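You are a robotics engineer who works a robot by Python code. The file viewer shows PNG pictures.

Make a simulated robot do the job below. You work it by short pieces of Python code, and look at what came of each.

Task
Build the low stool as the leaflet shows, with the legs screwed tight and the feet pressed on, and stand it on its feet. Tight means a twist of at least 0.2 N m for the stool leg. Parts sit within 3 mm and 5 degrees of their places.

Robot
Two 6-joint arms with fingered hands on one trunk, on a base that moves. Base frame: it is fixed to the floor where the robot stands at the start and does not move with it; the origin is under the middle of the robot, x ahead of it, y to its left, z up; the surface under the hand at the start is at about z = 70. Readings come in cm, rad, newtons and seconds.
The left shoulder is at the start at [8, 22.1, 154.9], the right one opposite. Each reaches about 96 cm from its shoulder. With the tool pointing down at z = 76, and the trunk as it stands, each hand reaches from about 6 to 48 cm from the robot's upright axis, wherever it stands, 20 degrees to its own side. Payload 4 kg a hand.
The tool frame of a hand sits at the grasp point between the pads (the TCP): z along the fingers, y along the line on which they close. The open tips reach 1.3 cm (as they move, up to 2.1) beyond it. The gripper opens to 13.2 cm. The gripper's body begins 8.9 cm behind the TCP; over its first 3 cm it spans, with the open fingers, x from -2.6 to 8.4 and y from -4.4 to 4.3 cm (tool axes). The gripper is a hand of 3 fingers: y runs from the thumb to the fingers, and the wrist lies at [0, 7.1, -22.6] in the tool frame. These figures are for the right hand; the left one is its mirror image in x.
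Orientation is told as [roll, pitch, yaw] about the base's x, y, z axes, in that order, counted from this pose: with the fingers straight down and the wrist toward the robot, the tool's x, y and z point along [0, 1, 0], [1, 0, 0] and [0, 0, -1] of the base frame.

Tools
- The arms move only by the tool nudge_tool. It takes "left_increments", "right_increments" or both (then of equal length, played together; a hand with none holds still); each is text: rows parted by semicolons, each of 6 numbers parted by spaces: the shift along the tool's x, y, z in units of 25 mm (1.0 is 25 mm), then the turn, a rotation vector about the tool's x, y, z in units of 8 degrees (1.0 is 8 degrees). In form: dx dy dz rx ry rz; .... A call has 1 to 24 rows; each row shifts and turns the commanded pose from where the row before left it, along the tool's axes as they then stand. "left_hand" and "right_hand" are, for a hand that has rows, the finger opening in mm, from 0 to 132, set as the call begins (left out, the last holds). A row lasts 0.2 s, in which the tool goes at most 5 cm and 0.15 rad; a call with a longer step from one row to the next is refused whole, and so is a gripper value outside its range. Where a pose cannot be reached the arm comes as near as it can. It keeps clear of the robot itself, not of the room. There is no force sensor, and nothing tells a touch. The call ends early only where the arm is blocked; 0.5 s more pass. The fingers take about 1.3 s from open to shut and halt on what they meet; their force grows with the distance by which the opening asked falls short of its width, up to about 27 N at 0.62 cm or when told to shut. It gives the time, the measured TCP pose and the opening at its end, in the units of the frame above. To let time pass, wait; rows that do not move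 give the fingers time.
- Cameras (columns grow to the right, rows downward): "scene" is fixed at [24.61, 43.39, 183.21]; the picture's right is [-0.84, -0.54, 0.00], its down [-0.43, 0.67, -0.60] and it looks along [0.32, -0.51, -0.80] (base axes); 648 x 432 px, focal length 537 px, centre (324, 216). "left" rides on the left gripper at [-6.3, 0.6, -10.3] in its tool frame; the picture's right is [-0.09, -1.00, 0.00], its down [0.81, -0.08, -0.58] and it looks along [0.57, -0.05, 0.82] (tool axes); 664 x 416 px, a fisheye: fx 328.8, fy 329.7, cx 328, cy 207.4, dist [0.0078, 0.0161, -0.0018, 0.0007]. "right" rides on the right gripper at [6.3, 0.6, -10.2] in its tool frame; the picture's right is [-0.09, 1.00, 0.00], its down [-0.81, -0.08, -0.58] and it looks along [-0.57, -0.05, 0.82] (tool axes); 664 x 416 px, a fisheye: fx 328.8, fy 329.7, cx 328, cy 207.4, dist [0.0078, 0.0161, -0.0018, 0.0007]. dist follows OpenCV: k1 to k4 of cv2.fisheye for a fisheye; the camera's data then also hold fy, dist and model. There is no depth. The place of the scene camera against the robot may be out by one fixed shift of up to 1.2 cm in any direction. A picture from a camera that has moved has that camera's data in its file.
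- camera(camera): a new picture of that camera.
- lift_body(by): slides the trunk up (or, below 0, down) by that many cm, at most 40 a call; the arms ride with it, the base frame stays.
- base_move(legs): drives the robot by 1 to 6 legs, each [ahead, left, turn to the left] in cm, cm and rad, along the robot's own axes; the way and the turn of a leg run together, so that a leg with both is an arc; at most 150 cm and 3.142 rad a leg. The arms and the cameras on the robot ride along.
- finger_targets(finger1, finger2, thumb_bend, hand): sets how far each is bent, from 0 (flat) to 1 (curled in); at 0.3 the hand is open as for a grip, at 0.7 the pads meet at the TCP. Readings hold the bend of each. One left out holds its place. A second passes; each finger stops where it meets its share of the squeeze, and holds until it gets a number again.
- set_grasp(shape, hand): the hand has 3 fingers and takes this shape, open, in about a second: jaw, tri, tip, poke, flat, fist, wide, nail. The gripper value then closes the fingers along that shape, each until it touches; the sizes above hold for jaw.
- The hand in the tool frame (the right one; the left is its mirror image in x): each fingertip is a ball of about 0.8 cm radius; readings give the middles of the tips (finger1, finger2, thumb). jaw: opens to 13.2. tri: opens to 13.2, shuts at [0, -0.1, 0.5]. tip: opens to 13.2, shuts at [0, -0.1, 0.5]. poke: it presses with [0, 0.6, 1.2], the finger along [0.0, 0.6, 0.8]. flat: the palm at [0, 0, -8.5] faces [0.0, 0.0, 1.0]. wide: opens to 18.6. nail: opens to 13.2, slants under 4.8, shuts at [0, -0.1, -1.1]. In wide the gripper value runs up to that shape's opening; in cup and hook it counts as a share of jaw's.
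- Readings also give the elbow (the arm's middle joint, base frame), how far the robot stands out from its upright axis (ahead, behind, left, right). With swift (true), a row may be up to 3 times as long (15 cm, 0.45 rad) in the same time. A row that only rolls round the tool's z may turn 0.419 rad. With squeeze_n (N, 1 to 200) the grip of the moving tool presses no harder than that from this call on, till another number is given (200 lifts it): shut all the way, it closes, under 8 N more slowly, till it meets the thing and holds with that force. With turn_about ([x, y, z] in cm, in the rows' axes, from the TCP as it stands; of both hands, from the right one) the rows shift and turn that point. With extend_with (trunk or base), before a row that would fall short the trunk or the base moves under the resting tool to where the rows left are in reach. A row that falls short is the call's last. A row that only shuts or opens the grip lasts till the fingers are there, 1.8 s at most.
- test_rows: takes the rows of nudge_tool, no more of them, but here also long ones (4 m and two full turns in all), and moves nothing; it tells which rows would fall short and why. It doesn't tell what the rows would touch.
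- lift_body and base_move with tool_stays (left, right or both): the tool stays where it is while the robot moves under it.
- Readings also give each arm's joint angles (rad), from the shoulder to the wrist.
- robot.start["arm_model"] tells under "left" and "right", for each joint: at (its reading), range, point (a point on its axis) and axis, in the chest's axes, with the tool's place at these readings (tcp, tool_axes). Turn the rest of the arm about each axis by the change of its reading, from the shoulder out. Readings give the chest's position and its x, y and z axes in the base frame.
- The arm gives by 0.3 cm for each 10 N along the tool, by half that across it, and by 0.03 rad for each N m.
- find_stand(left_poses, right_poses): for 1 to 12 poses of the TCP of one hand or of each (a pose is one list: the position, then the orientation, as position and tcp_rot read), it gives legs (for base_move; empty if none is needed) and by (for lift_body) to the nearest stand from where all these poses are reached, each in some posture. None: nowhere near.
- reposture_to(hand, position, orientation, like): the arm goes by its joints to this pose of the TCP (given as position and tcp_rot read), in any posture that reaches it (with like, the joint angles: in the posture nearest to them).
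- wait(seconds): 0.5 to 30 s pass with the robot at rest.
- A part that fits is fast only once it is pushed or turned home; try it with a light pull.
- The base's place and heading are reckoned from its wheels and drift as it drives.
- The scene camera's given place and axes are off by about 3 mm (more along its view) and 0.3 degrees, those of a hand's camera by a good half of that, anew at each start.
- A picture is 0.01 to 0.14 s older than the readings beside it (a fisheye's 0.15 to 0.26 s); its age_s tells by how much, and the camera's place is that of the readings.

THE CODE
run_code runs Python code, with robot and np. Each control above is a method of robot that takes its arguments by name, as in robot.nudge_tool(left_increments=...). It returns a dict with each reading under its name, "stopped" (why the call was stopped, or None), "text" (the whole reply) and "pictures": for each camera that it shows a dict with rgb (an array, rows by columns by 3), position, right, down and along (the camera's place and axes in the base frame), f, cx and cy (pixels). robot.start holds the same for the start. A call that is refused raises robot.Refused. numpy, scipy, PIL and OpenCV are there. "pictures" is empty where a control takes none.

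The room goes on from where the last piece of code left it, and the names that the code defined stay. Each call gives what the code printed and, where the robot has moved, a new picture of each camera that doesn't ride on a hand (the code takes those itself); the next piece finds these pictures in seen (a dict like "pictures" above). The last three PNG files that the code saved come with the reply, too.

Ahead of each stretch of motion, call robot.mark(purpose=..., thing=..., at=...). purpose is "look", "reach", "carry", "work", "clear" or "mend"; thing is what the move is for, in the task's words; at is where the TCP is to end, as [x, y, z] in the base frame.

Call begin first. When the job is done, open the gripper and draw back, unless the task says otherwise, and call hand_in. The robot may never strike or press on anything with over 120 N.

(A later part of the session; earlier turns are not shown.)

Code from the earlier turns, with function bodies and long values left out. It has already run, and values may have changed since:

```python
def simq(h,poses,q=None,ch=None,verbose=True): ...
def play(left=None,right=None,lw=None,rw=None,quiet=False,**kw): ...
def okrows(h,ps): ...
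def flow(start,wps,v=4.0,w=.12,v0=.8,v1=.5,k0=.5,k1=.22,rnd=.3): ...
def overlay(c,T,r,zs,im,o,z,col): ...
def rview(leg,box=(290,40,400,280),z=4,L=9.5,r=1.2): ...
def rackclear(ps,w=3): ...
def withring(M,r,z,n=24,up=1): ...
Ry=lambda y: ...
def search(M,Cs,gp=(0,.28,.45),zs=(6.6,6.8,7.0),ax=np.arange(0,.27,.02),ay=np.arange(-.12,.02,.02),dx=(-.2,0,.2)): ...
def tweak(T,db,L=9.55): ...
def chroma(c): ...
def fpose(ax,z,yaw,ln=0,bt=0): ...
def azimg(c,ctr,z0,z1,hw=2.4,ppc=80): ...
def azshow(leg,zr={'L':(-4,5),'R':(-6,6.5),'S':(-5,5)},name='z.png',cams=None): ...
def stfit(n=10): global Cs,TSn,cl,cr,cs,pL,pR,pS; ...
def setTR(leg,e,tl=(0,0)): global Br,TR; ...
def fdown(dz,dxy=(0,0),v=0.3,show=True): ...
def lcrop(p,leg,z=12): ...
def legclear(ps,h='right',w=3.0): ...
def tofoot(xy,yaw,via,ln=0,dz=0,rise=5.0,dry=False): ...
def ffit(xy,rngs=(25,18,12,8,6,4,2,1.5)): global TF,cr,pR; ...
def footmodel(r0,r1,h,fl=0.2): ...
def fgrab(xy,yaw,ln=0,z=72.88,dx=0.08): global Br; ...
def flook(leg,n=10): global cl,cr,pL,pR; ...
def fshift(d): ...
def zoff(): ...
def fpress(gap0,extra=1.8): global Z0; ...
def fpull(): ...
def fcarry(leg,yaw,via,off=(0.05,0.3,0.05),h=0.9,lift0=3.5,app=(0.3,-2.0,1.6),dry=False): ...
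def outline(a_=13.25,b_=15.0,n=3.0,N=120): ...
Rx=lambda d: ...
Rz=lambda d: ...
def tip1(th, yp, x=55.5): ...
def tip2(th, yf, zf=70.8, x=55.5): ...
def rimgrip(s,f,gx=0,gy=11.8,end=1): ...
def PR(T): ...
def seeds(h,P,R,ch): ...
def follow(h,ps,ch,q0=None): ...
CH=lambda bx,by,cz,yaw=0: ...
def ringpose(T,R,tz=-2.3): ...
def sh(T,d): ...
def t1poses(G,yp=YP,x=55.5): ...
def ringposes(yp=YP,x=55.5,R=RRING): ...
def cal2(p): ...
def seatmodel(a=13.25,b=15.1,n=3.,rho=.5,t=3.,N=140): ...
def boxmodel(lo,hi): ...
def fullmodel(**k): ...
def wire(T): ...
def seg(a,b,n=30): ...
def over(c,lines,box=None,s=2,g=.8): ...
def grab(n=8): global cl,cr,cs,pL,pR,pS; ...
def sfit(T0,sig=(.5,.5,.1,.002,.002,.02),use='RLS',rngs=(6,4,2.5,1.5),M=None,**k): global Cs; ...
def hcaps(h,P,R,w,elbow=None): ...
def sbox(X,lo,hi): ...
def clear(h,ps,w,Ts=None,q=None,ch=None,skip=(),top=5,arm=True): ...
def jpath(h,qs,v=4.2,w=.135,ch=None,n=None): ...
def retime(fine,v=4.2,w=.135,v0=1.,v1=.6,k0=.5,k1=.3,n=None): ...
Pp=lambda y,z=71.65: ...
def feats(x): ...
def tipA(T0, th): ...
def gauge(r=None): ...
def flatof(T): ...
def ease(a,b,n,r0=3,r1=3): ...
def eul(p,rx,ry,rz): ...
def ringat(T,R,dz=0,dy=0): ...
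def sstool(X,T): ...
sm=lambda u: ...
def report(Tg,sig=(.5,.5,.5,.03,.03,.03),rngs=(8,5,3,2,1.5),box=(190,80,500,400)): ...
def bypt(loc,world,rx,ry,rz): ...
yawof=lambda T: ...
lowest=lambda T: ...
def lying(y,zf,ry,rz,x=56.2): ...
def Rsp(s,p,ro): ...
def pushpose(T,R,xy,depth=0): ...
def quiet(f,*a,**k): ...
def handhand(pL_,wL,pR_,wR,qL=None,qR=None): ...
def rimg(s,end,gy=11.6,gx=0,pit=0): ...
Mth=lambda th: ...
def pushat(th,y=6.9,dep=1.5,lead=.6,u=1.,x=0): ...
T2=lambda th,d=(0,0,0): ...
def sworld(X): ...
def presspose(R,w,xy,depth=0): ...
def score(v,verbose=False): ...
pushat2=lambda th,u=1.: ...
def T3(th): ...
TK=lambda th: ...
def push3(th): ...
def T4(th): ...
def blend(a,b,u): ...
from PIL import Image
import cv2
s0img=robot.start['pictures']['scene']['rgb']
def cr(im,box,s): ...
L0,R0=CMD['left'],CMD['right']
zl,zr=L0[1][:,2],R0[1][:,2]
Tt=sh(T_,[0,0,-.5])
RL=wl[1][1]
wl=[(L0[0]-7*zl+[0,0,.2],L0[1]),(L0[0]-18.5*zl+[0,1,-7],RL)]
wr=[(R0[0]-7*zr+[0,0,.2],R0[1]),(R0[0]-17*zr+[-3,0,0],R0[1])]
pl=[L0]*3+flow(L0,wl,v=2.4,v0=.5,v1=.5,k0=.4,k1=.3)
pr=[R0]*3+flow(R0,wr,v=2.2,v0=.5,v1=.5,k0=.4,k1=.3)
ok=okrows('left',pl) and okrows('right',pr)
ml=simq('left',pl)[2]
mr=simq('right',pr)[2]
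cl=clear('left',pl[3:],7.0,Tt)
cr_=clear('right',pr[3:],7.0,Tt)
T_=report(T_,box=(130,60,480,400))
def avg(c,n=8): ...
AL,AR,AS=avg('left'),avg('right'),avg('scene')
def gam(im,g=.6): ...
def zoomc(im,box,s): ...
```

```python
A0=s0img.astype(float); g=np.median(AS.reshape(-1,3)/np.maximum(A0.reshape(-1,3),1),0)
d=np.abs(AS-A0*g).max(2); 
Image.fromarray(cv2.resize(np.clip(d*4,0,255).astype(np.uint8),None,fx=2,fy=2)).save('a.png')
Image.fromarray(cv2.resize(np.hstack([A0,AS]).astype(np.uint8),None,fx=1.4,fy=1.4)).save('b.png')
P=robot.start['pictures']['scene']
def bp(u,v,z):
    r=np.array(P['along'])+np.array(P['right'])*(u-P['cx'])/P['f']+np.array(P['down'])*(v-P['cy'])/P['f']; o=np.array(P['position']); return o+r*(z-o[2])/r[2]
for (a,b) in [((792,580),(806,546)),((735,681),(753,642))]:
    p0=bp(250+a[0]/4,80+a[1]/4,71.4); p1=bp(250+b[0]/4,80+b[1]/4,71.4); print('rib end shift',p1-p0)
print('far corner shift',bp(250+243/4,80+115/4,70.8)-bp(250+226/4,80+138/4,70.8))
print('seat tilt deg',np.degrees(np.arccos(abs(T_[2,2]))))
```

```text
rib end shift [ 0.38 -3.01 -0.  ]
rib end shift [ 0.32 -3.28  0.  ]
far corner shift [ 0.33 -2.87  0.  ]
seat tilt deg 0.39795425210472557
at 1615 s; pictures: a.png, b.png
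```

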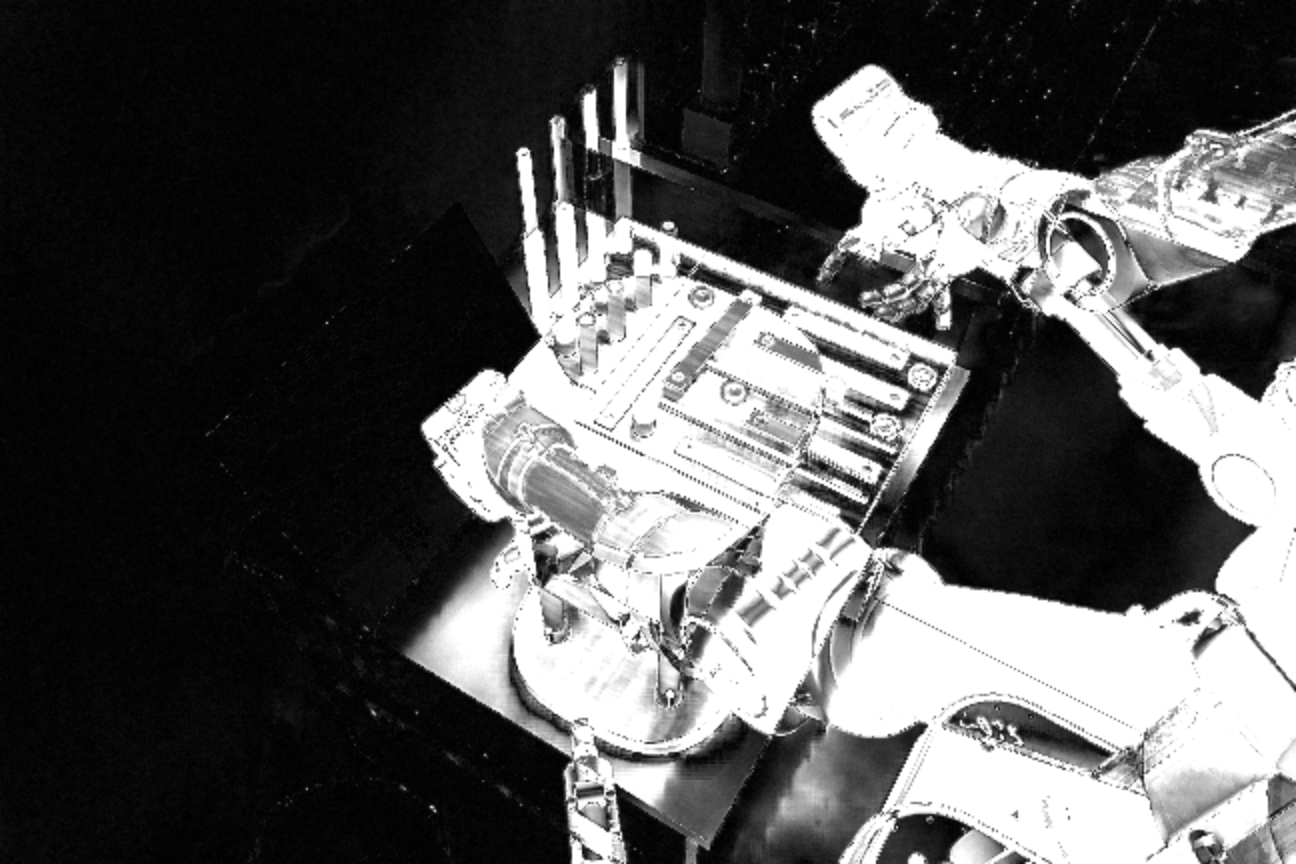

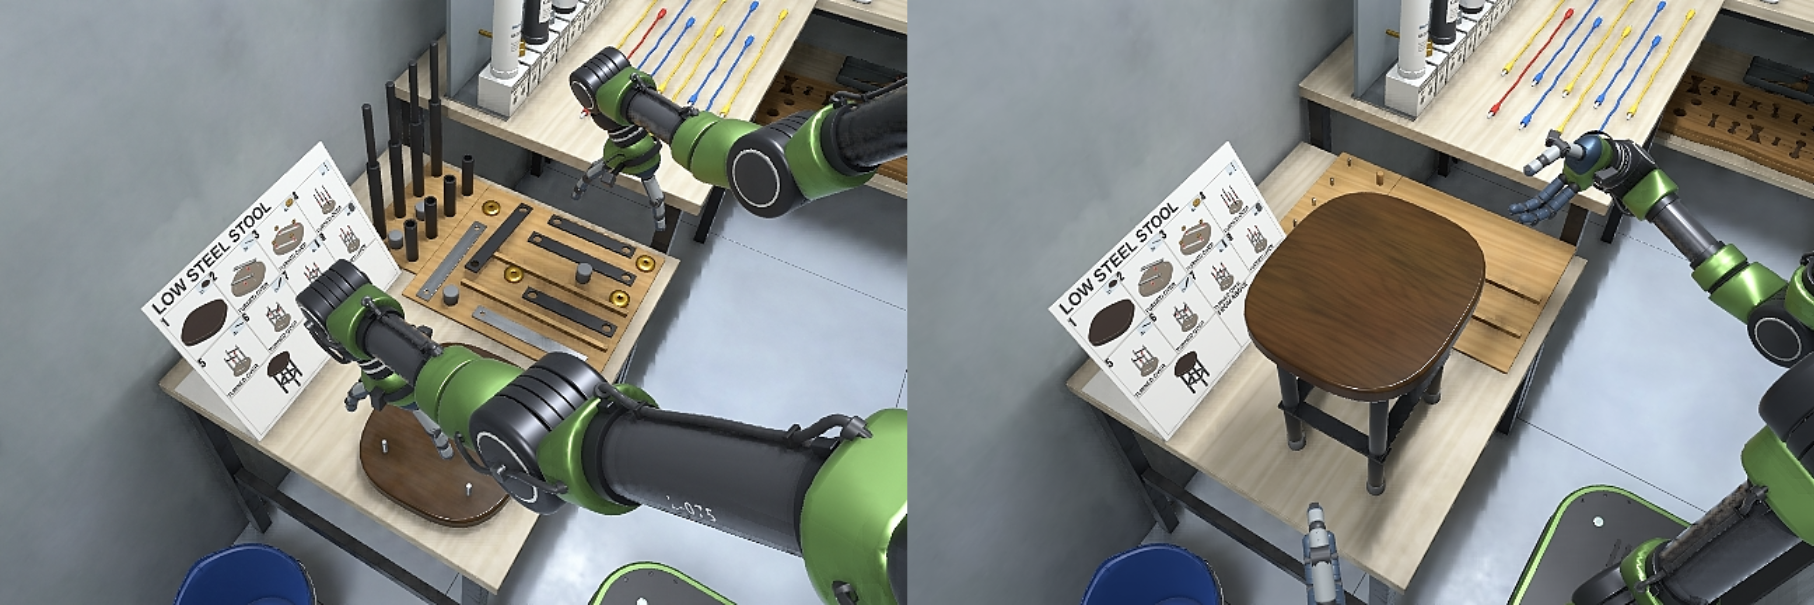

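Request:
hand_in()

```text
Handed in.
```

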